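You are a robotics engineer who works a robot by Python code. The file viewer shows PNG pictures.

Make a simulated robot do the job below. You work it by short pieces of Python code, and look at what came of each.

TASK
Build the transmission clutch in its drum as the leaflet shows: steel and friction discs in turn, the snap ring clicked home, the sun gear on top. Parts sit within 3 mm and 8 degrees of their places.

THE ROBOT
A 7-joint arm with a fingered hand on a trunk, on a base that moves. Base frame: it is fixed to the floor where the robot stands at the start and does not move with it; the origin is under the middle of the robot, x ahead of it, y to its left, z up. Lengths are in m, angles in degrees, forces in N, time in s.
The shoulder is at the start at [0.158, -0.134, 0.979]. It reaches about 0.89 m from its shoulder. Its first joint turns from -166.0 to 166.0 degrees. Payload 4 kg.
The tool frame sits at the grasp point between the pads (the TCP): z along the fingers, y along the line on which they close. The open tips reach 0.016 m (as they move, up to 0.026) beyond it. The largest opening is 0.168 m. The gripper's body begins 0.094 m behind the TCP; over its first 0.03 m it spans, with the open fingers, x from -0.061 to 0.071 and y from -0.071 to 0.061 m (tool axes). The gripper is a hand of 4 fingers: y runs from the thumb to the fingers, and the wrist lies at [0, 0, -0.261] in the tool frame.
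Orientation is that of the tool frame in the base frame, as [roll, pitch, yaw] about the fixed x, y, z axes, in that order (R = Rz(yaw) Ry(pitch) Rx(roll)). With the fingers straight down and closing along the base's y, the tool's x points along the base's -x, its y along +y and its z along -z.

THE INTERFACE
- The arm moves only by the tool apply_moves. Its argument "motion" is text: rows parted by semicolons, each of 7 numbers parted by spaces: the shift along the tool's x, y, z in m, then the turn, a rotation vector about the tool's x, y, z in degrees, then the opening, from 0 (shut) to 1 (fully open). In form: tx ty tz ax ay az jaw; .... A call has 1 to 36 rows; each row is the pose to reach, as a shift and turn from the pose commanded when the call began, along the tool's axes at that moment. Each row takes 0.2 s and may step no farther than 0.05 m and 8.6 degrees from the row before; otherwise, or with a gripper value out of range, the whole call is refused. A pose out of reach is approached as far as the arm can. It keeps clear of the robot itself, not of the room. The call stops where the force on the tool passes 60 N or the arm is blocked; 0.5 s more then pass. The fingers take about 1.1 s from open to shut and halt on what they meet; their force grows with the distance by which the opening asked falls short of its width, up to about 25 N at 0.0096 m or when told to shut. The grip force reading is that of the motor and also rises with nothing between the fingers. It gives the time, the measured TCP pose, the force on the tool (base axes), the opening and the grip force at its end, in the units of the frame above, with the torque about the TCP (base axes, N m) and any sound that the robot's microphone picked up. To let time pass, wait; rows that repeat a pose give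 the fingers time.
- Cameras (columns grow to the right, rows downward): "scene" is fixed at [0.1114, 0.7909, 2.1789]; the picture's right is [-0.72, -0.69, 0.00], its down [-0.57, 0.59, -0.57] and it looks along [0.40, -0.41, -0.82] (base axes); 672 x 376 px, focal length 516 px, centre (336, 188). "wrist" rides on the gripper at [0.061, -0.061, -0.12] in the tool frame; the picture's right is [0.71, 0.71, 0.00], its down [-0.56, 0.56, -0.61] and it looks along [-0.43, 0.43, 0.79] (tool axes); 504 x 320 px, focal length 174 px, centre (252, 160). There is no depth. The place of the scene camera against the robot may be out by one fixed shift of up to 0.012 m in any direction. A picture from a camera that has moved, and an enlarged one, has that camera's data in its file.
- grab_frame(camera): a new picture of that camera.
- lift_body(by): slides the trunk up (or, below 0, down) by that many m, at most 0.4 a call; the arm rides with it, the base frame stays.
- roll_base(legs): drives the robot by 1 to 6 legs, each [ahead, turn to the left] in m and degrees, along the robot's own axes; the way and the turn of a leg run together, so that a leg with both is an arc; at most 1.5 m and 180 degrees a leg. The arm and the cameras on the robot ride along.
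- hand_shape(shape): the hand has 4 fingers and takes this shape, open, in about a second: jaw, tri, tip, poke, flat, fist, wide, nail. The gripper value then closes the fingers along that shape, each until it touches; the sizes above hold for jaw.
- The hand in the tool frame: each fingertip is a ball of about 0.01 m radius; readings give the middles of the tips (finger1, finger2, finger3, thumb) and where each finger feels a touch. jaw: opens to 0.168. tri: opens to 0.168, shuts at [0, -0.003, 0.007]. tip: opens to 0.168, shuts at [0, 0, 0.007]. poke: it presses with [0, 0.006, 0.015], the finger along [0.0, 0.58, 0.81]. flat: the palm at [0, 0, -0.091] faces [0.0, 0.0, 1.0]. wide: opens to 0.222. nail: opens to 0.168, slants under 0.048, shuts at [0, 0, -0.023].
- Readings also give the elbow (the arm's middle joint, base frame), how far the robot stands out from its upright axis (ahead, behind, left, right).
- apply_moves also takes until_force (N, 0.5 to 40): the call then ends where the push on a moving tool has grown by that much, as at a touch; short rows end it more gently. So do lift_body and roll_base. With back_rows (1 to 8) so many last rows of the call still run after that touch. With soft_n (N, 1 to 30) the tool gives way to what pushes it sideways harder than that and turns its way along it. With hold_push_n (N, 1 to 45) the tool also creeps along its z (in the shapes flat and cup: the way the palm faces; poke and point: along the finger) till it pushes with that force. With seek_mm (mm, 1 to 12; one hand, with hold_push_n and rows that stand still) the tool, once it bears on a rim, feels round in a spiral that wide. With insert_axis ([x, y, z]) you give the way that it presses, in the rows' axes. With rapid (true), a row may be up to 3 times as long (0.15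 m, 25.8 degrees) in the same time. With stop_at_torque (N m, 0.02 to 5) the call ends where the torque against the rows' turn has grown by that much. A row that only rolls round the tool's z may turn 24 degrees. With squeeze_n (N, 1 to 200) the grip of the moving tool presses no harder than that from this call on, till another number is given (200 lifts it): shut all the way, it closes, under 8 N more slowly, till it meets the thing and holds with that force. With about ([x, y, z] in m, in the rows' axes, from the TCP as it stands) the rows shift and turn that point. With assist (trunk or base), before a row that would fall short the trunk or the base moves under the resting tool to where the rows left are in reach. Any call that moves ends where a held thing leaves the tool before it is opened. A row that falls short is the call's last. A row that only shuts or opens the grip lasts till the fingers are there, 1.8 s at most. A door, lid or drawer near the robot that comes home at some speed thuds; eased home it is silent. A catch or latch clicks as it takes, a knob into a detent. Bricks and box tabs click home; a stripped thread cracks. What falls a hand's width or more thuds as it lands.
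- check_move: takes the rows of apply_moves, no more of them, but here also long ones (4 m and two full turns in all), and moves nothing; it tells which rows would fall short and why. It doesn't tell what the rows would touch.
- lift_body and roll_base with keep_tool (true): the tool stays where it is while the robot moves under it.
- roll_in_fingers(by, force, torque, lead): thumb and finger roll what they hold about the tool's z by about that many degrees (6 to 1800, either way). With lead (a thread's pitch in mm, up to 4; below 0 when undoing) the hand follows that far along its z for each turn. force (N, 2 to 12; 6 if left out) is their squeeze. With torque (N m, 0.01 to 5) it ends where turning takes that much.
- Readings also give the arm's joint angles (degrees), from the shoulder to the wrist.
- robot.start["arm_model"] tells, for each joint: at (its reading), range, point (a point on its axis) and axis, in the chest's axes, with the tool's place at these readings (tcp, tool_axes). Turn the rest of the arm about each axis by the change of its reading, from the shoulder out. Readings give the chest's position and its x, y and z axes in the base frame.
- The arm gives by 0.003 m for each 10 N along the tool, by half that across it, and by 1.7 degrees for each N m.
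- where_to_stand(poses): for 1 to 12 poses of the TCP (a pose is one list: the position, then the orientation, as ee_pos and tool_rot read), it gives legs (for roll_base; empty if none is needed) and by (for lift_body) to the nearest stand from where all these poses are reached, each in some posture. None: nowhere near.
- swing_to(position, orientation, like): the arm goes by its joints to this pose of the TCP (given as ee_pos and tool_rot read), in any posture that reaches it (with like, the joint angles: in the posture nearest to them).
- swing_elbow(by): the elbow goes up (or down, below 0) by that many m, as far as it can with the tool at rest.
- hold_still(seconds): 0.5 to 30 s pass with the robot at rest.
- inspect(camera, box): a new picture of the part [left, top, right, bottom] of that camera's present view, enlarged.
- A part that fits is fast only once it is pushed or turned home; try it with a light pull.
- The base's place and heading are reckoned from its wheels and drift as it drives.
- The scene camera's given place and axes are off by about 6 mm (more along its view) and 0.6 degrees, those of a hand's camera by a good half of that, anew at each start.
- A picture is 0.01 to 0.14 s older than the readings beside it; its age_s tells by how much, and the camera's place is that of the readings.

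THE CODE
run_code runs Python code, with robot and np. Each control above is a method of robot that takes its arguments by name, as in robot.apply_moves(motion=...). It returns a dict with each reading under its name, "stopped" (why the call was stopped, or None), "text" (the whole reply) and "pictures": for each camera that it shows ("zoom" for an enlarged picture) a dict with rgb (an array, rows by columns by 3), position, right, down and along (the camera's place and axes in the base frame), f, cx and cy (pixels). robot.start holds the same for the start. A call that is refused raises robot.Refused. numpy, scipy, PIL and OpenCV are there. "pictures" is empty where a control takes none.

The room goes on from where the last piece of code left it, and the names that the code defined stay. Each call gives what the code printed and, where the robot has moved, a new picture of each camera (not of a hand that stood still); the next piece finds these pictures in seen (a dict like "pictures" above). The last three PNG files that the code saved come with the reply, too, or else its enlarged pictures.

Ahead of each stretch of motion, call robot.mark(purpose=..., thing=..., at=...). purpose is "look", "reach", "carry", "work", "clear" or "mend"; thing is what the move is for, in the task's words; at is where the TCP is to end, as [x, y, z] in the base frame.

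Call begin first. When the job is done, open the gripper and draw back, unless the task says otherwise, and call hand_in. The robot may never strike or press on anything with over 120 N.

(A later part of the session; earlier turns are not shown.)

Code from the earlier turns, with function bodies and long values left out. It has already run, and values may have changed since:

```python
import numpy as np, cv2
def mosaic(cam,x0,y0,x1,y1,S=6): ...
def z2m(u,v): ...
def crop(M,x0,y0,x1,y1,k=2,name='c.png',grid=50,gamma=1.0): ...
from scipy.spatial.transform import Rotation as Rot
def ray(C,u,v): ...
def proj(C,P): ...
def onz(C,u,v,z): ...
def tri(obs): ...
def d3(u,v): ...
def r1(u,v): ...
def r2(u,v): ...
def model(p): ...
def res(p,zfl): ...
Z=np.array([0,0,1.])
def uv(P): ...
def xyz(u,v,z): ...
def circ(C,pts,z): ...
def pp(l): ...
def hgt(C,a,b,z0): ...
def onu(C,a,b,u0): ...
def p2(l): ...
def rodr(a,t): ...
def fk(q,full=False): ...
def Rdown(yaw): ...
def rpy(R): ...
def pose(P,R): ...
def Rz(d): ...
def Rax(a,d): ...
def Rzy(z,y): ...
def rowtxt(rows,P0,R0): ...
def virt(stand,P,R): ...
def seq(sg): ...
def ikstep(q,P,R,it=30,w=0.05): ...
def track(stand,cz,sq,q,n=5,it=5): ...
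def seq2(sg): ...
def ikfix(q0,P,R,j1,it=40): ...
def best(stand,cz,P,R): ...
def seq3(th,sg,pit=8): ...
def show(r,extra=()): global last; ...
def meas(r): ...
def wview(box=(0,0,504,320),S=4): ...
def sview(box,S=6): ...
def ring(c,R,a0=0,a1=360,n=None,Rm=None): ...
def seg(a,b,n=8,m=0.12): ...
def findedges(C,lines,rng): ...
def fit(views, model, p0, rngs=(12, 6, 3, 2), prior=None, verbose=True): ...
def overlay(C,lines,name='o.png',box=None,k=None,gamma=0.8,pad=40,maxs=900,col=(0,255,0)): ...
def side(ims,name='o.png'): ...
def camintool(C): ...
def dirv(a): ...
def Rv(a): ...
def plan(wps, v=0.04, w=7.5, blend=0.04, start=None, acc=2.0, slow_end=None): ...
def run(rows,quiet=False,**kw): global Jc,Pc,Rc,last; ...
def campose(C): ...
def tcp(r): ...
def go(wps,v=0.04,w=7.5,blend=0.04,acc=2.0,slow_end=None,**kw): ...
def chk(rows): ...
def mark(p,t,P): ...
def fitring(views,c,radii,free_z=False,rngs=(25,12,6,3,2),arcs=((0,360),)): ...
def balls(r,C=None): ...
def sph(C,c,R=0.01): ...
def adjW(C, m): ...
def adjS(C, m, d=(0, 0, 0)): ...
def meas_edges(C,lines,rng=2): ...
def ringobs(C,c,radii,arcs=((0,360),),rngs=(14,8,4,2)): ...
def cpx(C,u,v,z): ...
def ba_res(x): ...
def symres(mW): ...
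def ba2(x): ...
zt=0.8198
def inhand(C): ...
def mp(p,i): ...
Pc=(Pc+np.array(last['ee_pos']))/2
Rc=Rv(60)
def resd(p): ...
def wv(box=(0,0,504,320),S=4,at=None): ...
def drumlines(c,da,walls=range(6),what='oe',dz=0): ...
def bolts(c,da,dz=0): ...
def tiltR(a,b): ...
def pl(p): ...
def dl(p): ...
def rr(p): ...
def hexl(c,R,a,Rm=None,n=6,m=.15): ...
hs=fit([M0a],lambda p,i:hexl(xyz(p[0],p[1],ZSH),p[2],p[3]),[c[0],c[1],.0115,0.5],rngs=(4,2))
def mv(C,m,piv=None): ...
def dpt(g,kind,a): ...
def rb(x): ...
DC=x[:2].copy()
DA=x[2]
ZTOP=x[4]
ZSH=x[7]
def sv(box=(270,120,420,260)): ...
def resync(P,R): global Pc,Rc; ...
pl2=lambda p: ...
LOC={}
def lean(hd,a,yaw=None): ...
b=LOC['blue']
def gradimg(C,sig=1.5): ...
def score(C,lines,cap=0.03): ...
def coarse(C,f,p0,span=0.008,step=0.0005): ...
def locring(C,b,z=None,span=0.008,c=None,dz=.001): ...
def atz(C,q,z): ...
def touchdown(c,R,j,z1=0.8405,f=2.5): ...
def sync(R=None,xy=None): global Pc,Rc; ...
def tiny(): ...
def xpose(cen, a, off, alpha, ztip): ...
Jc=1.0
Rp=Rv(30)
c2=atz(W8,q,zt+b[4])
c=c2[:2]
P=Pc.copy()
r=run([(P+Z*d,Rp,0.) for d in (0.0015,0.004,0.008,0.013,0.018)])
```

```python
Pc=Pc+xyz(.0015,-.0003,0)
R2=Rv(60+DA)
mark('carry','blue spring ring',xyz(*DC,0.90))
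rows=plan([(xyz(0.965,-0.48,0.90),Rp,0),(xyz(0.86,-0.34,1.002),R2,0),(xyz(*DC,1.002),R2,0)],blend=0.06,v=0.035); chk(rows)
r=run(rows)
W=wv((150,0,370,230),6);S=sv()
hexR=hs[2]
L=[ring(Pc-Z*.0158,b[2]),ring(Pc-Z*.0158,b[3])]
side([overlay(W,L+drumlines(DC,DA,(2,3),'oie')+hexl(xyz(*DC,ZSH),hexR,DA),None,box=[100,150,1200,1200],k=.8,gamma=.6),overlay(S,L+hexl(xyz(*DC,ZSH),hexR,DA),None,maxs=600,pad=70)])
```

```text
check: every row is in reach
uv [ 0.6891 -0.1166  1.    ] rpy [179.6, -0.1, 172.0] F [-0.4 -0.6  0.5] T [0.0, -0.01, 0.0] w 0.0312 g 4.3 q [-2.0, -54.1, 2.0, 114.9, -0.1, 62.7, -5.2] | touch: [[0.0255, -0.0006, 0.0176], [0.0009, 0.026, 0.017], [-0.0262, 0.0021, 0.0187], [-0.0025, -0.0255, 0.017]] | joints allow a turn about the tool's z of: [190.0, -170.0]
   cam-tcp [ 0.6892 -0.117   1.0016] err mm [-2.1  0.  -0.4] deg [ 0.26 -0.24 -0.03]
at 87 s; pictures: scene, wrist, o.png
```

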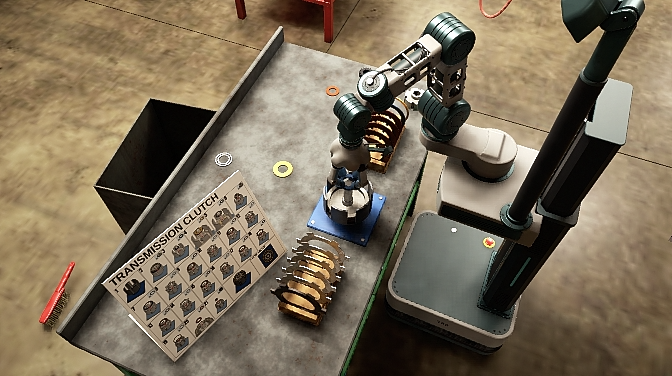

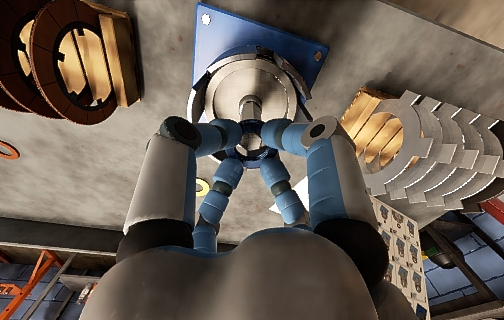

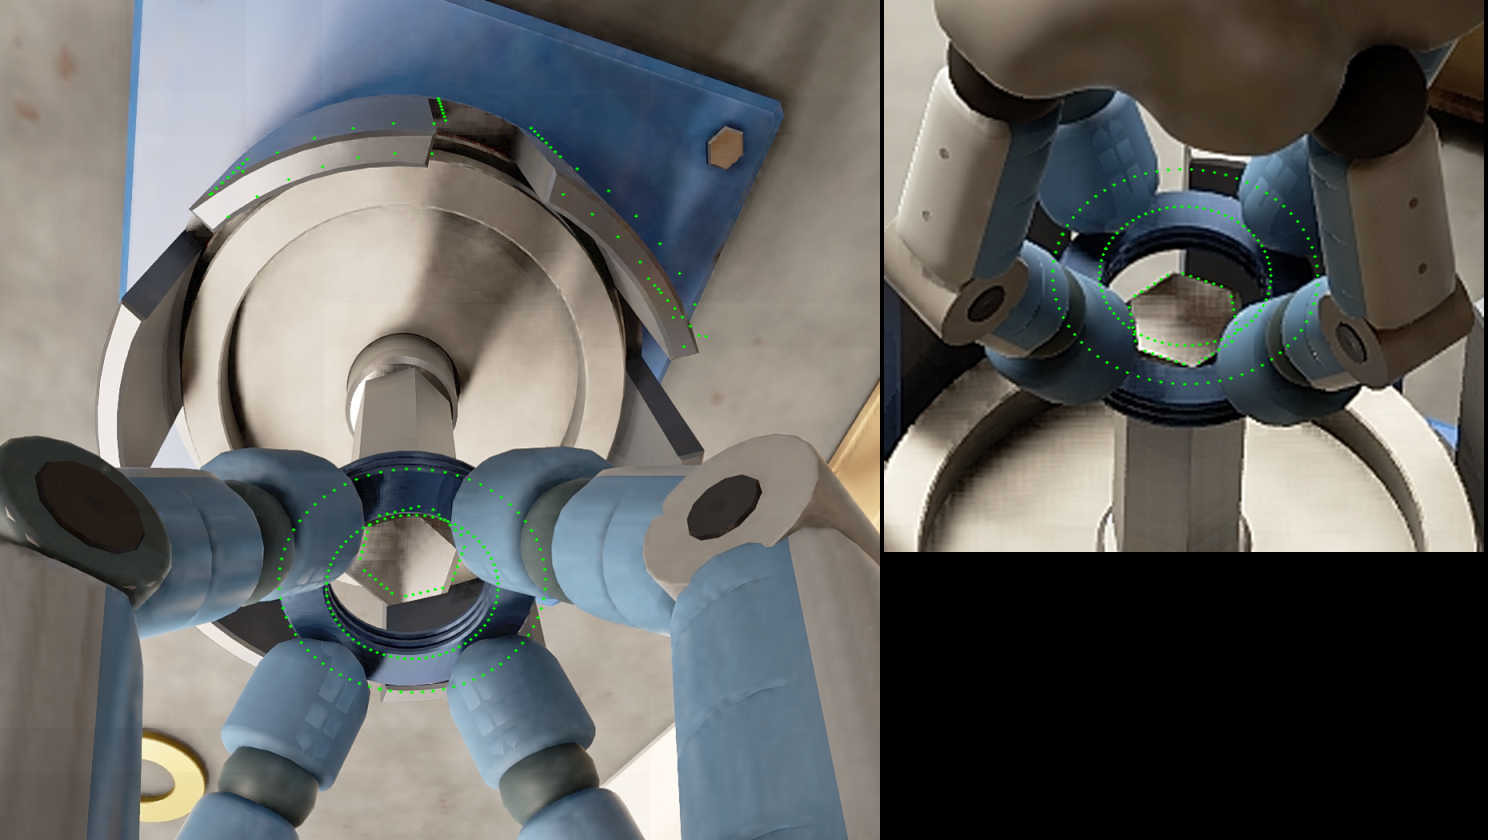

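```python
def drummodel(walls=(2,3,4),hexa=True,extra=None):
    L=drumlines(DC,DA,walls,'oe')
    if hexa: L+=hexl(xyz(*DC,ZSH),hexR,DA)
    for a in (135,225): L+=hexl(xyz(*DC,.8294)+dirv(DA+a)*.1139,.0055,DA,n=3)
    return L+(extra or [])
def regdrum(C,L,span=0.005,zs=(-.003,-.0015,0,.0015,.003),pr=.3):
    c0=xyz(*DC,ZTOP);g=np.arange(-span,span+1e-9,.0005)
    _,a,b_,z=max((score(C,[l+xyz(a,b_,z) for l in L]),a,b_,z) for a in g for b_ in g for z in zs)
    def f(p,i=0):
        D=Rot.from_rotvec(xyz(*p[3:6]),degrees=True).as_matrix(); return [(l-c0)@D.T+c0+xyz(*p[:3]) for l in L]
    p=fit([C],f,[a,b_,z,0,0,0],rngs=(6,4,2),prior=[.01,.01,.003,pr/3,pr/3,pr]); return p,f(p)
Ld=drummodel(extra=[ring(xyz(*DC,.8878),.052,110,280)])
p,Lf=regdrum(W,Ld);print('drum off',p[:3]*1000,p[3:])
q,L=locring(W,b,z=Pc[2]-.0162,c=uv(Pc),span=.003,dz=.002);print('ring in hand',(q-uv(Pc))*1000)
print('corr',(DC+p[:2]-q[:2])*1000)
qs,Ls=locring(S,b,z=q[2]-p[2],c=DC,span=.005,dz=.0001);print('scene corr',(DC-qs[:2])*1000)
overlay(W,Lf+L,box=[100,50,1200,1100],k=.7,gamma=.6);
```

```text
fit n=164/175 med=0.49 inl=0.69
drum off [ 1.4806 -2.0759  1.4303] [-0.5925  0.4189 -0.0866]
  fit n=92/144 med=0.19 inl=0.72
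ring in hand [  0.0178  -0.8699 -16.726 ]
corr [ 1.4628 -1.206 ]
  fit n=127/144 med=0.30 inl=0.80
scene corr [ 1.2335 -2.7256]
at 87 s; pictures: o.png
```

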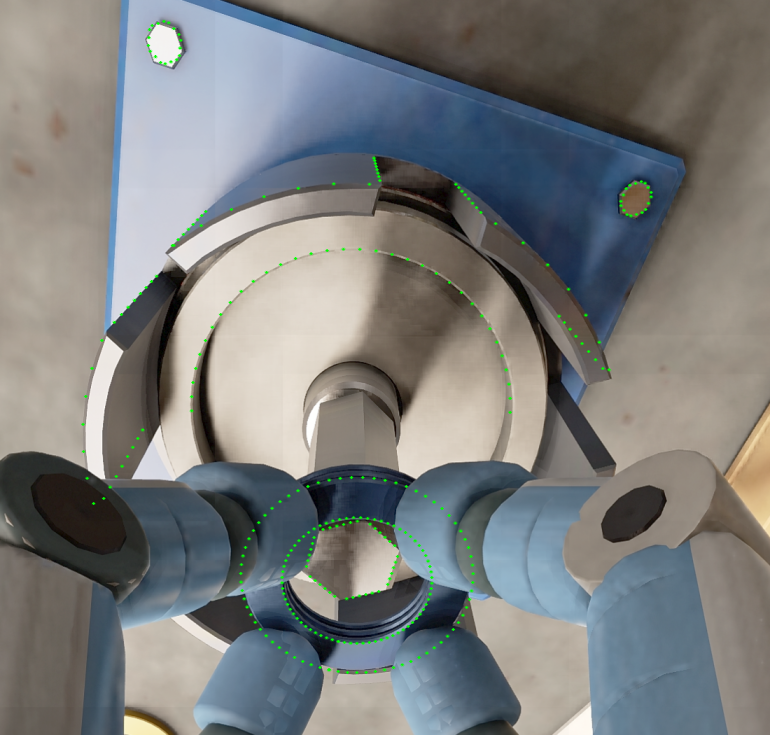

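```python
Rc=Rot.from_rotvec(xyz(.25,-.18,-.1),degrees=True).as_matrix()@Rc
T=DC+[.0016,-.0012]
r=go([(xyz(*T,0.996),R2,0),(xyz(*T,0.922),R2,0)],v=0.015,blend=0.004,until_force=2.5)
W=wv((130,0,390,260),6)
Ld=drummodel(walls=(2,3),hexa=True,extra=[ring(xyz(*DC,.8878),.052,130,260)])
p,Lf=regdrum(W,Ld);print('drum off',p[:3]*1000,p[3:])
q,L=locring(W,b,z=Pc[2]-.0167,c=uv(Pc),span=.002,dz=.001);print('ring in hand',(q-uv(Pc))*1000)
def axis_at(p,z): return DC+p[:2]+(z-ZTOP)*np.radians([p[4],-p[3]])
print('corr',(axis_at(p,q[2])-q[:2])*1000)
overlay(W,Lf+L,box=[200,100,1400,1300],k=.6,gamma=.6);
```

```text
uv [ 0.6926 -0.1187  0.9216] rpy [179.7, -0.1, 172.0] F [-2.5  0.   0.3] T [0.02, 0.04, -0.05] w 0.0312 g 3.8 q [1.2, -57.4, 11.7, 120.2, -0.2, 47.7, -4.9] | touch: [[0.026, -0.0011, 0.0187], [0.0011, 0.0263, 0.0179], [-0.0259, 0.0016, 0.0187], [-0.0023, -0.0258, 0.0165]] | joints allow a turn about the tool's z of: [190.0, -170.0]
   cam-tcp [ 0.693  -0.1163  0.9226] err mm [0.1 2.  0.6] deg [ 0.28 -0.08 -0.13]
  fit n=136/144 med=0.68 inl=0.64
drum off [ 0.3745 -0.9859 -0.1553] [-0.7056  0.0487 -0.2388]
  fit n=59/144 med=0.42 inl=0.80
ring in hand [  0.4474  -0.0769 -18.0058]
corr [-1.6982 -0.076 ]
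at 91 s; pictures: scene, wrist, o.png
```

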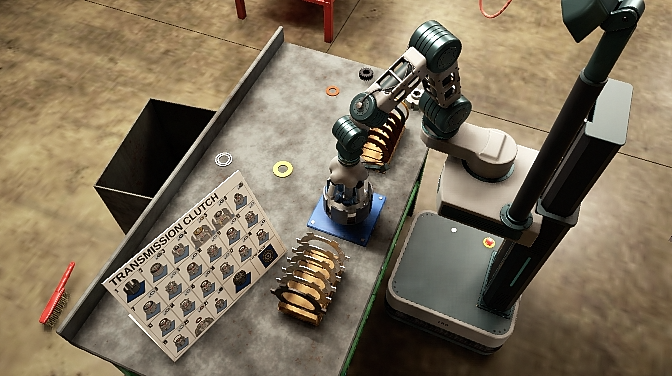

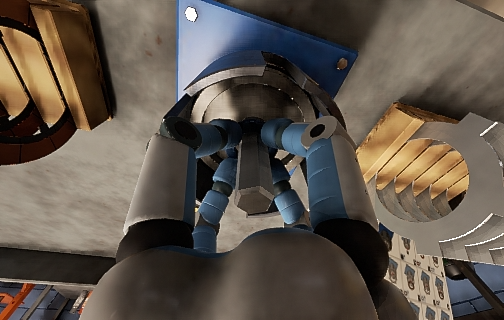

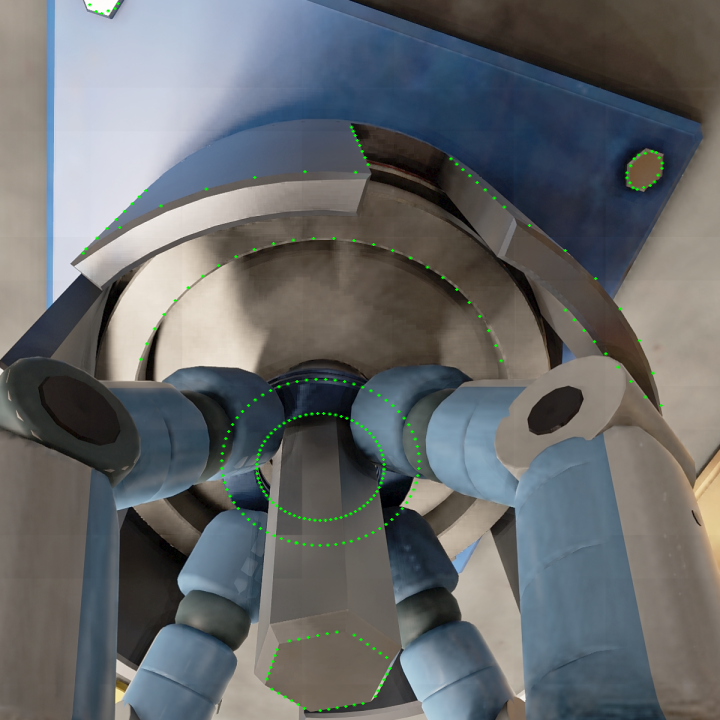

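```python
T=T+[-.0013,.0004]
r=go([(xyz(*T,0.921),R2,0),(xyz(*T,0.896),R2,0)],v=0.004,blend=0.001,until_force=2.5)
```

```text
uv [ 0.6899 -0.1173  0.9175] rpy [179.7, -0.1, 172.1] F [-1.8 -0.6 -0.4] T [-0.01, 0.01, 0.01] w 0.0313 g 3.9 q [1.0, -57.7, 11.9, 120.8, -0.1, 46.9, -4.6] STOP stopped in row 4: the force on the tool changed by as much as was asked; the commanded pose now lies on the row's line, as far along as the tool got | touch: [[0.0258, -0.0007, 0.0167], [0.001, 0.0258, 0.0177], [-0.0259, 0.0017, 0.0176], [-0.0016, -0.0262, 0.0174]] | joints allow a turn about the tool's z of: [190.0, -170.0] | stopped in row 4: the force on the tool changed by as much as was asked; the commanded pose now lies on the row's line, as far along as the tool got
   cam-tcp [ 0.6906 -0.1178  0.9178] err mm [-1.   0.  21.8] deg [ 0.39 -0.1  -0.08]
at 92 s; pictures: scene, wrist
```

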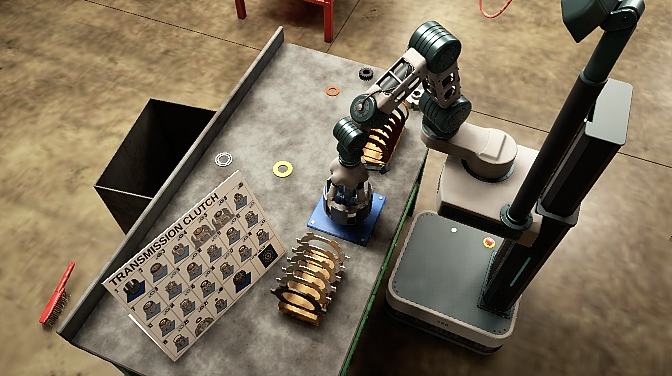

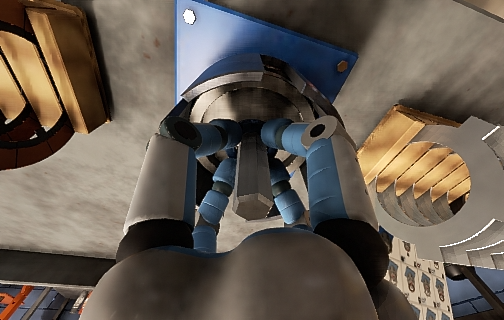

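```python
sync(R2,T)
W=wv((130,0,390,260),6)
p,Lf=regdrum(W,Ld);print('drum off',p[:3]*1000,p[3:])
print('corr',(axis_at(p,0.895)-uv(Pc)[:2]-[.0001,-.0005])*1000)
S=sv()
side([overlay(W,[ring(Pc-Z*.0167+xyz(.0001,-.0005,0),b[3],n=30)],None,box=[550,520,950,950],k=1.6,gamma=.45),overlay(S,[ring(xyz(*DC,.893),.0157,n=20)],None,pad=70,gamma=.5)])
```

```text
fit n=132/144 med=0.70 inl=0.61
drum off [ 1.3068 -0.9532 -0.7612] [-0.7606  0.0845 -0.2229]
corr [ 0.8496 -0.1682]
at 92 s; pictures: o.png
```

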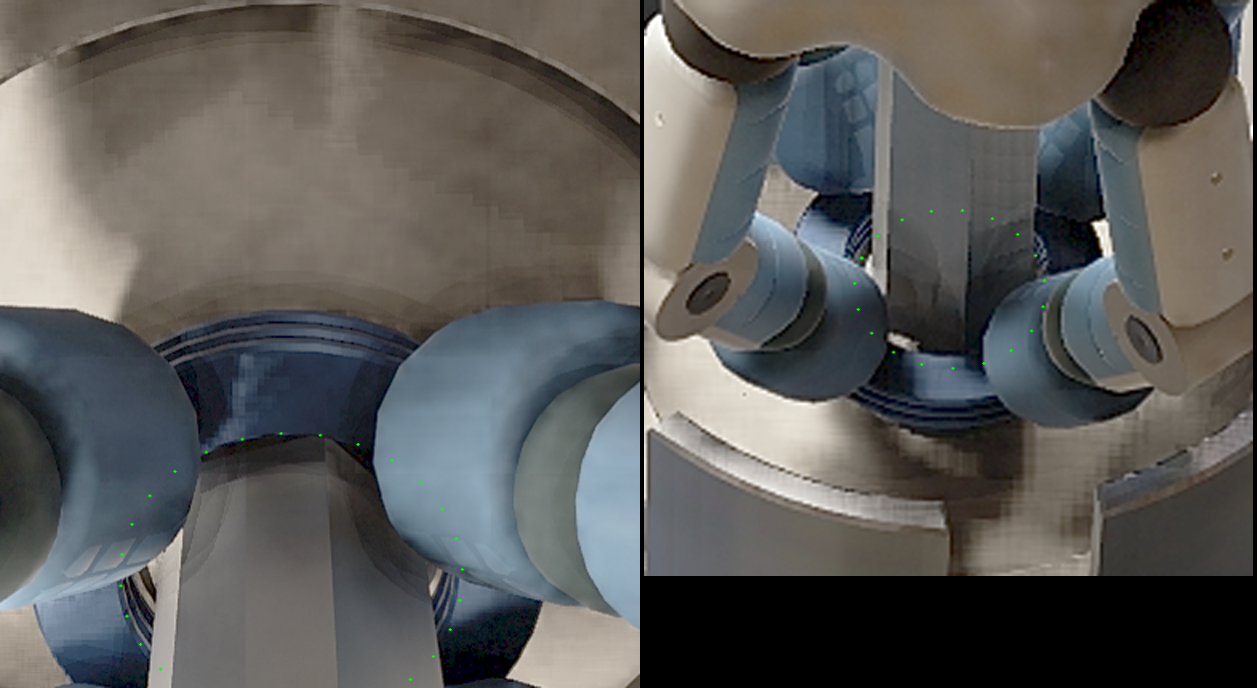

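```python
T=T+[.0008,-.0001]
r=go([(xyz(*T,Pc[2]-.0005),R2,0),(xyz(*T,0.896),R2,0)],v=0.004,blend=0.001,until_force=5)
```

```text
uv [ 0.6911 -0.1173  0.9022] rpy [179.9, -0.1, 172.2] F [-2.9 -1.   0.8] T [0.02, 0.04, 0.01] w 0.0313 g 4.1 q [0.8, -57.4, 14.3, 121.4, -0.1, 44.2, -4.8] STOP stopped in row 8: the force on the tool changed by as much as was asked; the commanded pose now lies on the row's line, as far along as the tool got | touch: [[0.0251, -0.0015, 0.0174], [0.0004, 0.027, 0.0177], [-0.0251, 0.0005, 0.0173], [-0.0005, -0.0247, 0.0176]] | joints allow a turn about the tool's z of: [190.0, -170.0] | stopped in row 8: the force on the tool changed by as much as was asked; the commanded pose now lies on the row's line, as far along as the tool got
   cam-tcp [ 0.69   -0.1193  0.9035] err mm [-2.3 -1.4  7.5] deg [ 0.02 -0.03  0.04]
at 94 s; pictures: scene, wrist
```

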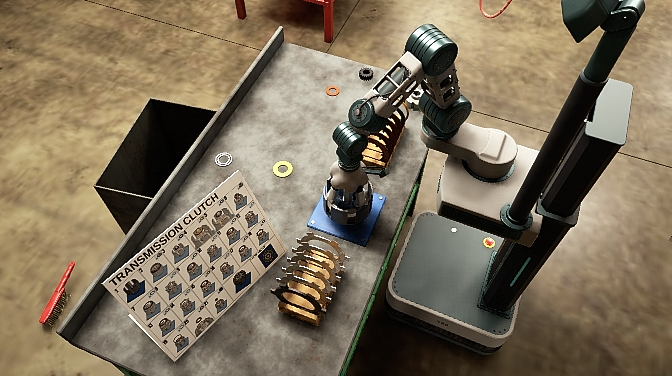

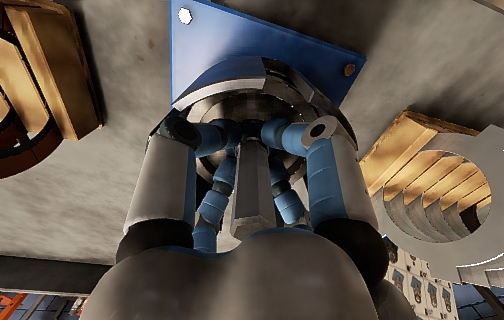

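```python
sync(R2,T); Pc=Pc+xyz(-.001,0,0)
mark('clear','blue spring ring',xyz(*T,1.0))
P=Pc.copy()
r=run([(P+Z*.001,R2,.23),(P+Z*.003,R2,.25)]+plan([(xyz(*T,0.997),R2,.30)],start=(P+Z*.003,R2,.25),v=0.03,slow_end=0.5),squeeze_n=200)
y=LOC['yellow']; Rp=Rv(45)
mark('reach','yellow washer',xyz(y[0],y[1],0.838))
rows=plan([(xyz(0.80,-0.15,1.0),Rv(55),.33),(xyz(y[0],y[1],0.90),Rp,.38),(xyz(y[0],y[1],0.852),Rp,.40)],blend=0.06); chk(rows)
r=run(rows);print(r['fingertips'])
W8=wv((180,80,330,210),6)
q,L=locring(W8,y,dz=.003,span=.007);c=atz(W8,q,zt+y[4])[:2];print(q,c,c-y[:2])
S=sv((310,160,385,235))
side([overlay(W8,L,None,maxs=450),overlay(S,[ring(xyz(*DC,.8827),b[2],n=20)],None,pad=70,gamma=.7,maxs=500)])
```

```text
uv [ 0.6937 -0.1174  0.997 ] rpy [179.8, 0.0, 172.2] F [-0.1 -0.9 -0.2] T [-0.02, -0.02, 0.0] w 0.0498 g 0.1 q [-0.2, -55.7, 3.4, 113.9, 0.0, 62.6, -5.4] | joints allow a turn about the tool's z of: [190.0, -170.0]
   cam-tcp [ 0.6936 -0.1187  0.998 ] err mm [ 1.3 -0.7  1. ] deg [ 0.17 -0.15  0.07]
check: every row is in reach
uv [ 0.9467 -0.1853  0.8534] rpy [-179.9, -0.2, 156.9] F [-0.5 -0.5 -0.3] T [-0.01, -0.02, -0.01] w 0.0649 g 0.0 q [0.5, -25.8, 49.7, 73.5, -0.5, 57.0, -20.5] | joints allow a turn about the tool's z of: [200.0, -150.0]
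   cam-tcp [ 0.9461 -0.1861  0.8533] err mm [ 1.  -0.3  1.3] deg [0.14 0.19 0.09]
[[0.0431, 0.0, 0.0078], [-0.0007, 0.0434, 0.0066], [-0.0428, -0.0003, 0.0071], [-0.0002, -0.043, 0.0067]]
  fit n=137/144 med=0.53 inl=0.69
[ 0.9434 -0.1903  0.8216] [ 0.942  -0.1902] [-0.0031 -0.0044]
at 98 s; pictures: scene, wrist, o.png
```

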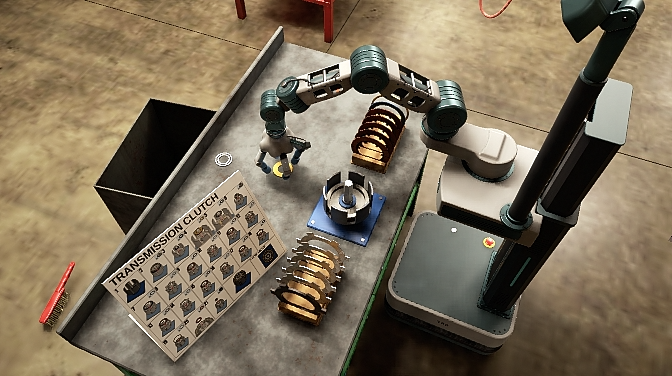

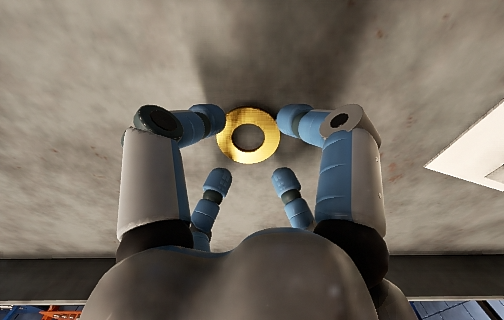

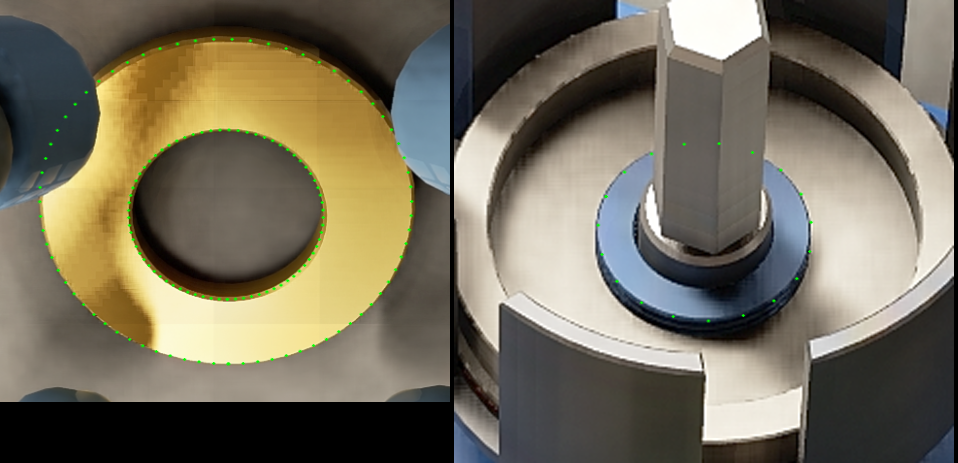

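```python
def nailpick(c,R,b,name):
    global Pc
    j=(b[2]+0.003-0.009)/0.084; j0=Jc; zc=zt+b[4]+0.0152
    z1=zc+0.005; n=max(3,int(np.ceil(abs(j0-j)/0.025))); P0=Pc.copy()
    rows=[(P0+(xyz(*c,z1)-P0)*min(1,(i+1)/(n-0.5)),R,j0+(j-j0)*(i+1)/n) for i in range(n)]
    r=run(rows,quiet=True); rr=np.mean([np.hypot(t[0],t[1]) for t in r['fingertips']]); print('tips r',rr,'want',b[2]+.003)
    if abs(rr-b[2]-.003)>.0018: return False
    r=run([(xyz(*c,z1-0.001*i),R,j) for i in range(1,10)],until_force=2.2)
    if not any(t is not None for t in r.get('touch',[None])): print('no touch'); return False
    sync(R,c)
    r=run([(Pc+Z*.0003,R,0.0)]*2,squeeze_n=4); print(r['fingertips'])
    mark('carry',name,xyz(*DC,0.91))
    P=Pc.copy(); r=run([(P+Z*d,R,0.) for d in (0.0015,0.004,0.009,0.016)])
    return not r['stopped'] and r['grip_force']>2
c=np.array([0.9428,-0.1897])
print(nailpick(c,Rp,y,'yellow washer'))
```

```text
tips r 0.032952526460359295 want 0.03477386074334963
False
at 99 s; pictures: scene, wrist
```

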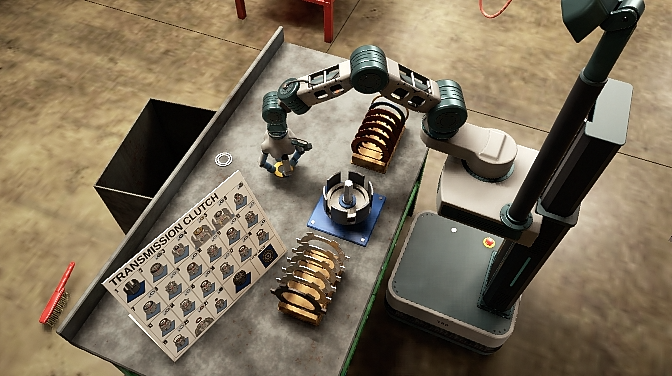

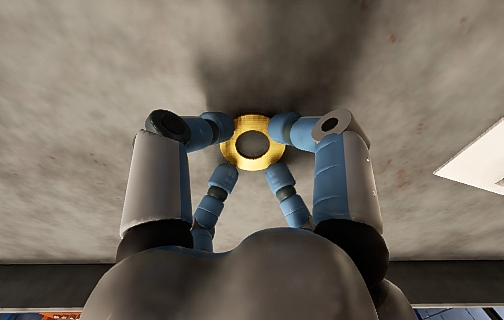

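```python
def nailgrab(c,R,b,name,j,z1):
    r=run([(xyz(*c,z1-0.001*i),R,j) for i in range(0,11)],until_force=2.4); print(r['fingertips'])
    if not any(t is not None for t in r.get('touch',[None])): print('no touch'); return False
    sync(R,c)
    r=run([(Pc+Z*.0004,R,0.0)]*2,squeeze_n=4); print(r['fingertips'])
    mark('carry',name,xyz(*DC,0.91))
    P=Pc.copy(); r=run([(P+Z*d,R,0.) for d in (0.0015,0.004,0.009,0.016)])
    return not r['stopped'] and r['grip_force']>2
print(nailgrab(c,Rp,y,'yellow washer',0.327,Pc[2]-.0005))
```

```text
uv [ 0.9452 -0.188   0.8386] rpy [-180.0, -0.2, 156.9] F [0.1 0.5 2. ] T [0.02, 0.05, 0.02] w 0.0562 g 0.0 q [1.0, -26.1, 50.6, 74.8, -0.5, 54.7, -20.7] STOP stopped in row 8: the force on the tool changed by as much as was asked; the commanded pose now lies on the row's line, as far along as the tool got | touch: [[0.0328, 0.0, 0.0141], None, None, None] | joints allow a turn about the tool's z of: [200.0, -150.0] | stopped in row 8: the force on the tool changed by as much as was asked; the commanded pose now lies on the row's line, as far along as the tool got
   cam-tcp [ 0.9433 -0.1889  0.8399] err mm [0.5 0.8 6.2] deg [0.14 0.16 0.21]
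[[0.0371, 0.0003, 0.0069], [-0.0002, 0.0378, 0.0061], [-0.0367, 0.0007, 0.006], [-0.0002, -0.0372, 0.006]]
uv [ 0.9437 -0.1896  0.8416] rpy [-180.0, -0.1, 156.9] F [0.8 0.1 3. ] T [0.03, -0.01, 0.01] w 0.0488 g 4.3 q [1.1, -26.3, 50.3, 75.1, -0.4, 54.7, -20.7] | touch: [[0.0317, 0.0032, 0.0157], [-0.0014, 0.0309, 0.016], [-0.0297, -0.0019, 0.0145], [-0.0003, -0.0302, 0.0149]] | joints allow a turn about the tool's z of: [200.0, -150.0]
   cam-tcp [ 0.9429 -0.189   0.8424] err mm [0.1 0.7 2.7] deg [0.18 0.09 0.26]
[[0.0315, -0.0004, 0.0059], [0.0002, 0.0313, 0.0061], [-0.0304, -0.0001, 0.0047], [-0.0002, -0.0318, 0.0057]]
uv [ 0.9451 -0.1896  0.8553] rpy [-180.0, -0.1, 156.8] F [ 0.8  0.7 -0.4] T [-0.02, 0.01, 0.01] w 0.0486 g 3.6 q [0.9, -26.2, 48.6, 75.0, -0.4, 56.5, -20.6] | touch: [[0.0322, 0.0006, 0.0157], [0.0003, 0.031, 0.0162], [-0.03, -0.0012, 0.0159], [0.001, -0.0318, 0.0161]] | joints allow a turn about the tool's z of: [200.0, -150.0]
   cam-tcp [ 0.9424 -0.1875  0.8545] err mm [-0.4  2.2 -1.1] deg [0.04 0.13 0.21]
True
at 104 s; pictures: scene, wrist
```

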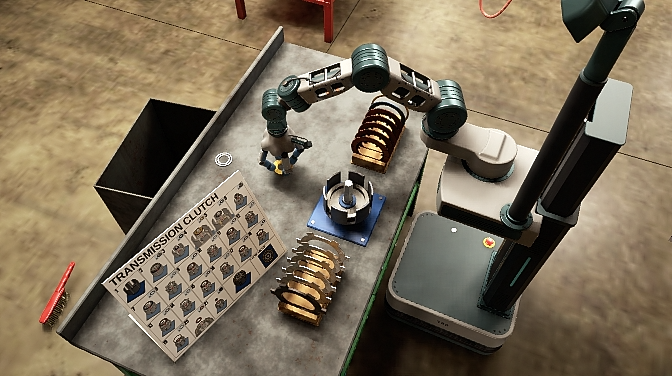

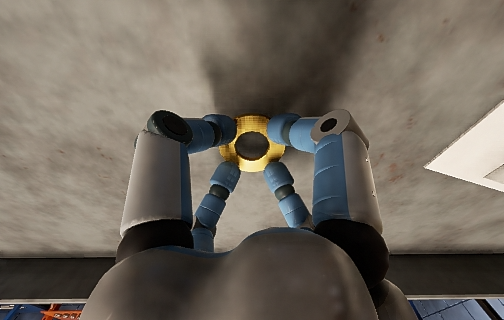

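```python
def ringcorr(b,zin=.015,hi=True):
    W=wv((130,0,390,260),6)
    Ld=drummodel(extra=[ring(xyz(*DC,.8878),.052,110,280)]) if hi else drummodel(walls=(2,3),extra=[ring(xyz(*DC,.8878),.052,130,260)])
    p,Lf=regdrum(W,Ld);print('drum off',p[:3]*1000,p[3:])
    q,L=locring(W,b,z=Pc[2]-zin,c=uv(Pc),span=.002,dz=.001);print('ring in hand',(q-uv(Pc))*1000)
    cor=axis_at(p,q[2])-q[:2];print('corr',cor*1000)
    return cor,overlay(W,Lf+L,None,box=[250,100,1350,1250],k=.5,gamma=.6),p
rows=plan([(xyz(0.935,-0.187,0.90),Rp,0),(xyz(0.83,-0.155,1.0),R2,0),(xyz(.6922,-.118,0.999),R2,0)],blend=0.06,v=0.035)
r=run(rows)
cor,im1,p=ringcorr(y,.0145); T=uv(Pc)[:2]+cor
if np.linalg.norm(cor)<.003:
    r=go([(xyz(*T,0.994),R2,0),(xyz(*T,0.917),R2,0)],v=0.015,blend=0.004,until_force=4)
    cor,im2,p=ringcorr(y,.0145,False); side([im1,im2])
else: side([im1])
```

```text
uv [ 0.6926 -0.1185  0.9969] rpy [-179.9, 0.0, 172.0] F [-0.  -0.9 -1.9] T [0.02, -0.02, -0.02] w 0.0486 g 4.3 q [-3.8, -51.2, 1.9, 115.5, 0.1, 62.6, -6.3] | touch: [[0.0322, 0.0005, 0.0166], [0.0, 0.0307, 0.0164], [-0.0299, -0.0003, 0.0155], [0.0017, -0.0326, 0.0157]] | joints allow a turn about the tool's z of: [190.0, -170.0]
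   cam-tcp [ 0.6919 -0.1182  0.9983] err mm [-0.3 -0.2 -0.7] deg [-0.14  0.02 -0.18]
  fit n=163/175 med=0.49 inl=0.70
drum off [ 0.0532 -1.455   1.1707] [-0.169   0.1687 -0.1929]
  fit n=119/144 med=0.67 inl=0.66
ring in hand [  0.9698  -0.4466 -19.2764]
corr [-1.7456  0.0958]
uv [ 0.6911 -0.1184  0.9157] rpy [-179.8, -0.1, 172.0] F [-0.7  0.5 -1.9] T [0.01, 0.01, 0.03] w 0.0486 g 3.6 q [-3.5, -51.7, 10.7, 122.9, -0.1, 46.6, -6.0] | touch: [[0.0323, 0.0002, 0.0166], [0.0001, 0.0312, 0.0162], [-0.0298, 0.0006, 0.0164], [-0.0011, -0.0313, 0.0162]] | joints allow a turn about the tool's z of: [190.0, -170.0]
   cam-tcp [ 0.691  -0.1183  0.9158] err mm [ 0.5 -0.4 -1.2] deg [-0.22  0.18 -0.13]
  fit n=129/144 med=0.68 inl=0.63
drum off [-0.3174 -0.9326  0.2701] [-0.2832 -0.1745 -0.1836]
  fit n=85/144 med=0.24 inl=0.76
ring in hand [ -0.871   -0.6285 -16.297 ]
corr [1.4357 0.4054]
at 110 s; pictures: scene, wrist, o.png
```

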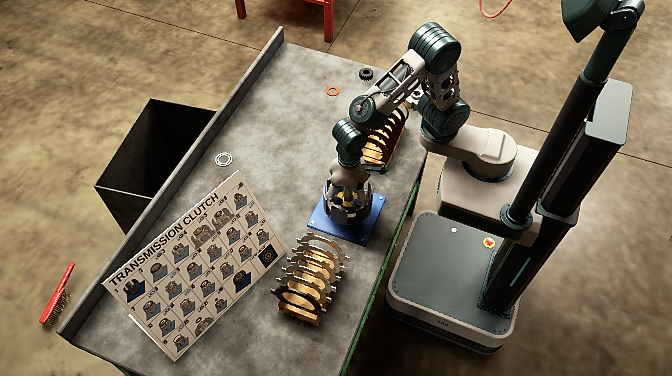

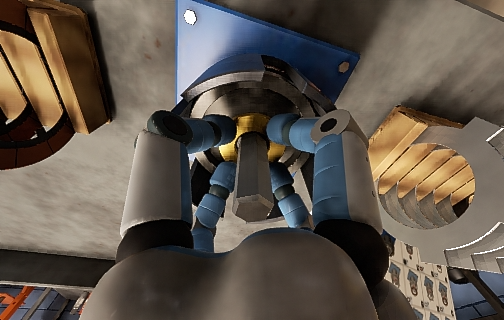

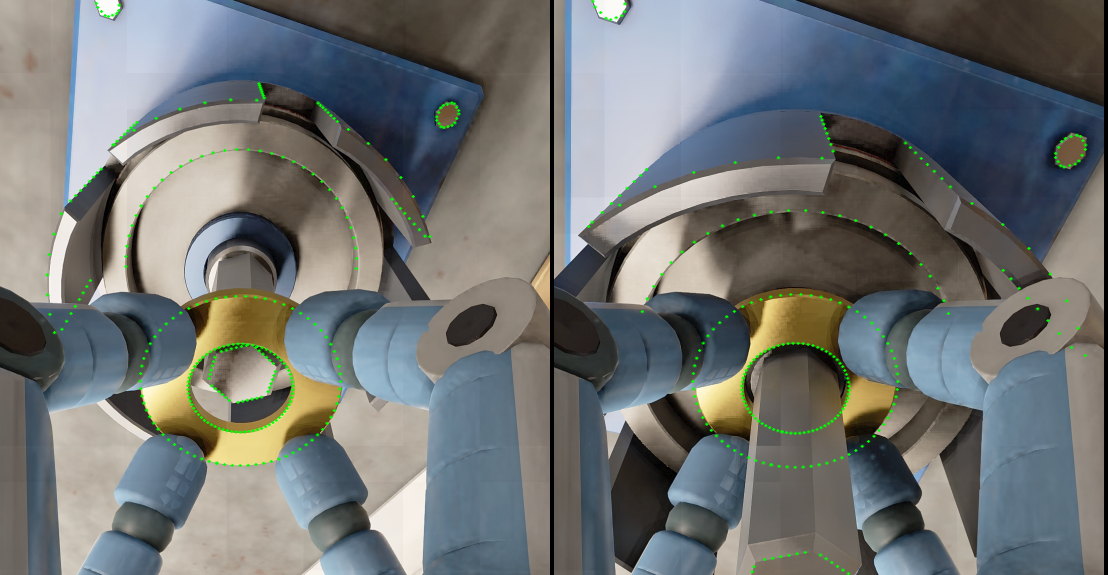

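```python
T=T+cor
r=go([(xyz(*T,0.9162),R2,0),(xyz(*T,0.9005),R2,0)],v=0.004,blend=0.001,until_force=4.5)
```

```text
uv [ 0.691  -0.1169  0.9053] rpy [-179.8, -0.1, 172.0] F [ 0.5 -0.7  1. ] T [0.0, 0.03, 0.06] w 0.0488 g 4.0 q [-3.5, -51.6, 12.2, 123.4, -0.1, 44.6, -6.1] STOP stopped in row 6: the force on the tool changed by as much as was asked; the commanded pose now lies on the row's line, as far along as the tool got | touch: [[0.0318, -0.0002, 0.0159], [0.0001, 0.0302, 0.0161], [-0.0298, -0.0004, 0.0164], [0.0, -0.0316, 0.0153]] | joints allow a turn about the tool's z of: [190.0, -170.0] | stopped in row 6: the force on the tool changed by as much as was asked; the commanded pose now lies on the row's line, as far along as the tool got
   cam-tcp [ 0.6921 -0.1162  0.9073] err mm [0.2 1.3 6.8] deg [-0.16  0.03 -0.12]
at 112 s; pictures: scene, wrist
```

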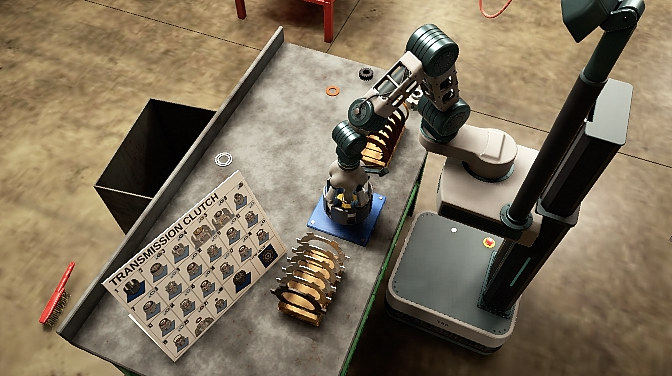

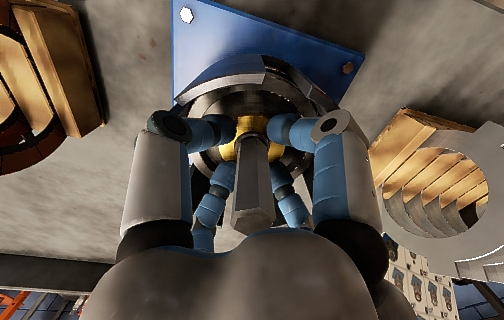

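```python
sync(R2,T)
W=wv((200,90,310,190),6);S=sv((310,160,385,235))
side([overlay(W,[ring(xyz(*DC,.893),.0157,n=20)],None,box=[0,0,660,600],k=1,gamma=.5),overlay(S,[ring(xyz(*DC,.893),.0157,n=20)],None,pad=70,gamma=.6,maxs=600)])
```

```text
at 112 s; pictures: o.png
```

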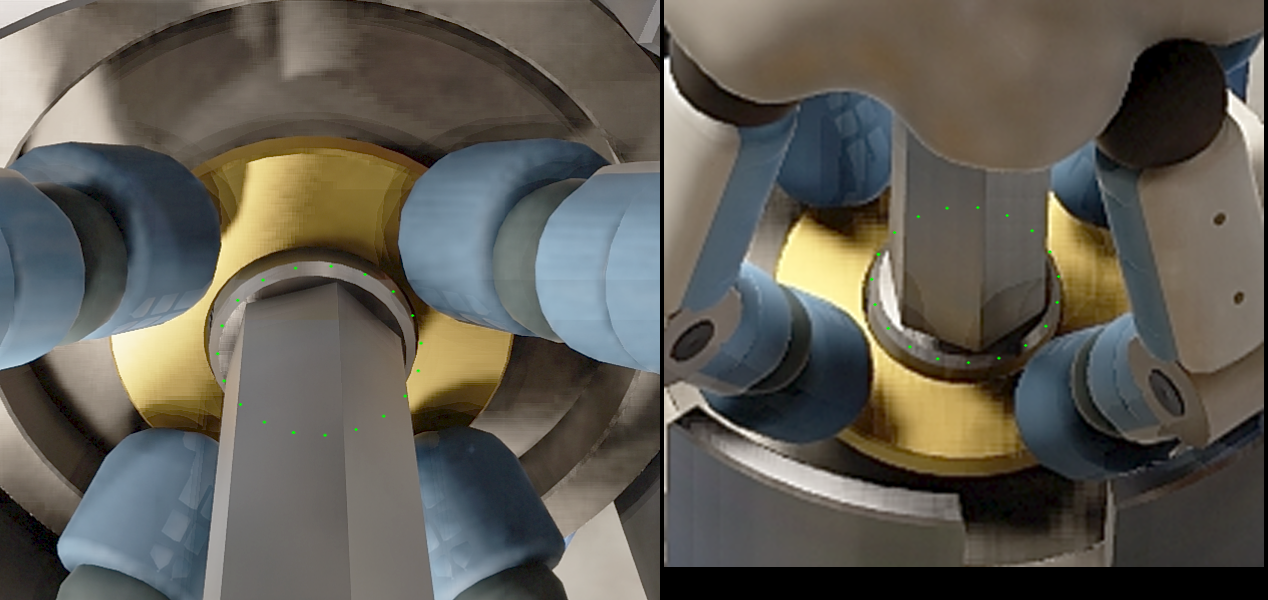

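```python
mark('clear','yellow washer',xyz(*T,1.0))
P=Pc.copy()
r=run([(P+Z*.001,R2,.30),(P+Z*.003,R2,.32)]+plan([(xyz(*T,0.997),R2,.32)],start=(P+Z*.003,R2,.32),v=0.03,slow_end=0.5),squeeze_n=200,quiet=True)
be=LOC['bearing']; Rb=lean(17,37); TH=np.array([0,-0.0192,0.007])
tg=xyz(be[0]-.002,be[1]-.004,zt+.012); Pb=tg-Rb@TH
mark('reach','thrust bearing',Pb)
rows=plan([(xyz(0.80,-0.14,1.0),lean(17,8,45),.28),(xyz(1.03,-0.17,0.94),lean(17,30),.17),(Pb+Z*0.03-dirv(17)*0.008,Rb,.12)],blend=0.08); chk(rows+[(Pb,Rb,.12)])
r=run(rows); print(r['fingertips'])
W7=wv((160,60,300,180),6)
q,L=locring(W7,be,span=.009,dz=.002);c=atz(W7,q,zt+be[4]-.001);print(q,c,c[:2]-be[:2])
S=sv((310,160,385,235))
side([overlay(W7,L,None,maxs=450,gamma=.6),overlay(S,[ring(xyz(*DC,.8869),y[2],n=20)],None,pad=70,gamma=.8,maxs=500)])
```

```text
check: every row is in reach
uv [ 1.1448 -0.1507  0.88  ] rpy [142.9, 0.1, 128.5] F [0.4 0.6 0. ] T [-0.02, -0.01, -0.01] w 0.0192 g 0.2 q [-4.8, -16.2, 61.4, 56.7, 2.3, 24.7, 1.5] | joints allow a turn about the tool's z of: [170.0, -170.0]
   cam-tcp [ 1.1454 -0.1501  0.8809] err mm [ 2.6 -0.7  1.9] deg [-0.13 -0.16 -0.18]
[[0.0189, 0.0006, 0.0054], [-0.0003, 0.0189, 0.0059], [-0.0195, 0.0002, 0.0062], [0.0006, -0.0191, 0.0072]]
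  fit n=140/144 med=0.87 inl=0.54
[ 1.1388 -0.1504  0.8214] [ 1.137 -0.15   0.823] [-0.0048 -0.0038]
at 117 s; pictures: scene, wrist, o.png
```

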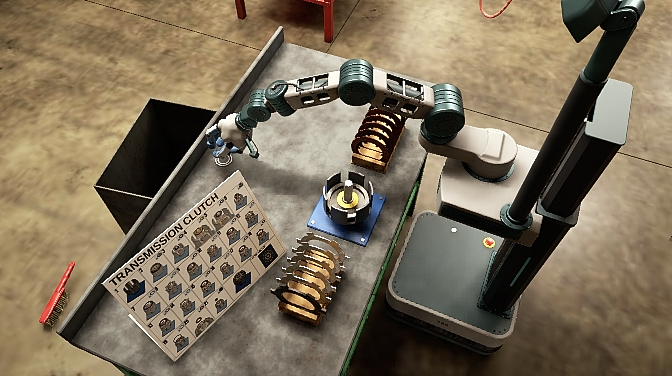

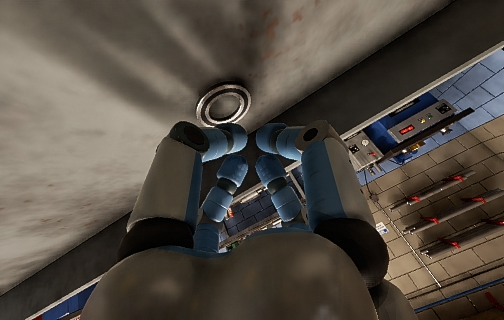

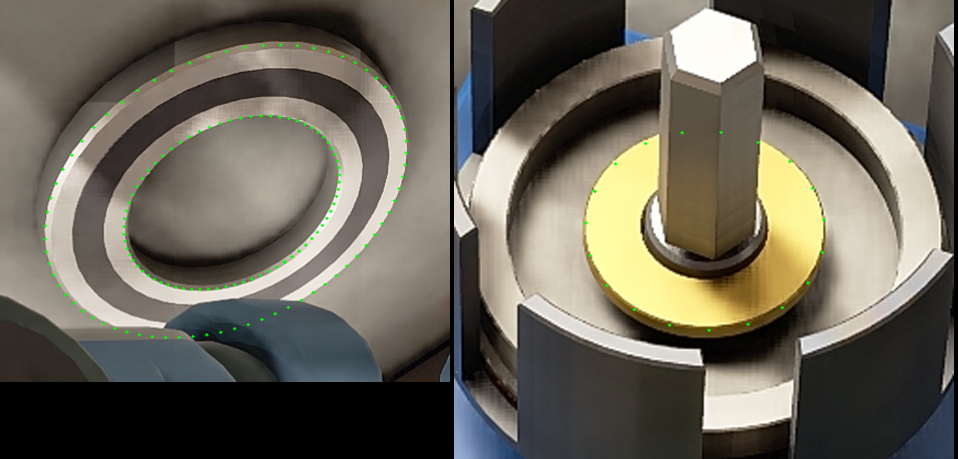

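```python
t0_=xyz(1.138,-0.1502,zt+.008)+dirv(17)*0.001
r=go([(t0_+Z*0.014-Rb@TH,Rb,.12),(t0_-Rb@TH,Rb,.12)],v=0.008,blend=0.004,until_force=2.5)
sync(Rb,uv(t0_-Rb@TH)); t0_=Pc+Rb@TH; print(uv(t0_))
Re=lean(17,24); t1=xyz(0.968,-0.20,t0_[2]-.0008)
mark('work','thrust bearing',t1-Re@TH)
rows=plan([(t1,Re,.12)],start=(t0_,Rb,.12),v=0.02)
rows=[(P-R@TH,R,j) for P,R,j in rows]
r=run(rows)
```

```text
uv [ 1.1501 -0.1457  0.8463] rpy [142.8, 0.1, 128.4] F [-0.2 -0.3  0.9] T [-0.01, 0.02, 0.01] w 0.0195 g 0.0 q [-6.3, -14.5, 67.6, 52.0, 2.1, 23.2, 1.5] | touch: [None, None, None, [-0.0007, -0.0247, 0.0135]] | joints allow a turn about the tool's z of: [170.0, -170.0]
   cam-tcp [ 1.1506 -0.1448  0.8457] err mm [1.  1.9 0.8] deg [-0.11 -0.17 -0.2 ]
[ 1.139  -0.1499  0.8289]
uv [ 0.9832 -0.1951  0.8429] rpy [155.9, 0.0, 128.6] F [ 0.7 -0.3  4.8] T [-0.02, 0.01, -0.04] w 0.0198 g 0.0 q [5.2, -31.7, 40.6, 98.5, 3.7, 17.0, 6.7] | touch: [None, None, None, [0.0001, -0.0211, 0.015]] | joints allow a turn about the tool's z of: [170.0, -180.0]
   cam-tcp [ 0.9822 -0.1948  0.8449] err mm [0.2 0.9 2.7] deg [-0.15 -0.14  0.03]
at 122 s; pictures: scene, wrist
```

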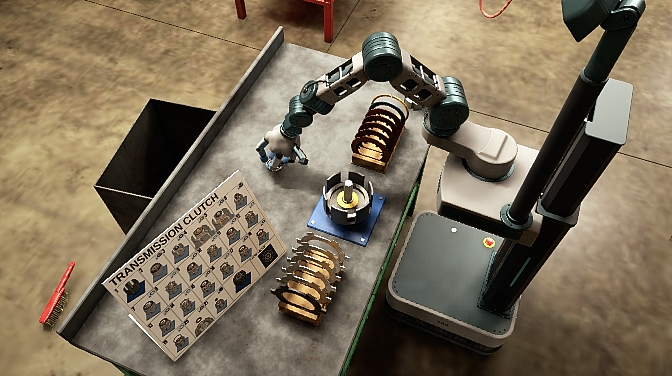

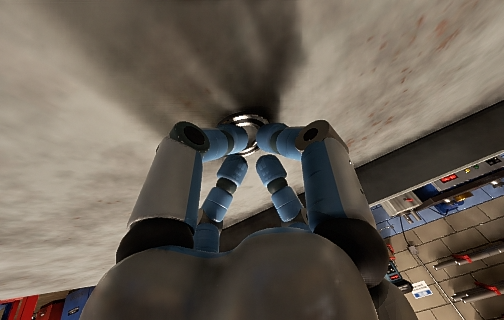

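```python
Rp=Rv(30); j=(be[2]+.0045-.009)/.084
mark('reach','thrust bearing',xyz(.972,-.2,.84))
r=go([(Pc+Z*0.012+dirv(17)*0.002,Re,.12),(xyz(0.972,-0.199,0.858),Rv(24),.22),(xyz(0.972,-0.199,0.851),Rp,j)],blend=0.006); print(r['fingertips'])
W8=wv((180,80,330,210),6)
q,L=locring(W8,be,c=(.972,-.199),dz=.002,span=.009);c=atz(W8,q,zt+be[4]-.0015)[:2];print(q,c)
overlay(W8,L,maxs=400);
```

```text
uv [ 0.9732 -0.1992  0.8512] rpy [-179.9, -0.3, 141.6] F [ 0.   0.  -0.8] T [-0.01, -0.03, 0.02] w 0.0474 g 0.0 q [-2.2, -19.6, 54.0, 66.0, -0.5, 60.1, -8.8] | joints allow a turn about the tool's z of: [190.0, -170.0]
   cam-tcp [ 0.9741 -0.1989  0.8516] err mm [2.1 0.1 0.6] deg [0.04 0.21 0.01]
[[0.0316, -0.0004, 0.0062], [-0.0001, 0.033, 0.0064], [-0.0335, -0.0003, 0.0063], [0.0003, -0.0328, 0.0073]]
  fit n=129/144 med=0.61 inl=0.61
[ 0.9757 -0.1981  0.8215] [ 0.9751 -0.198 ]
at 124 s; pictures: scene, wrist, o.png
```

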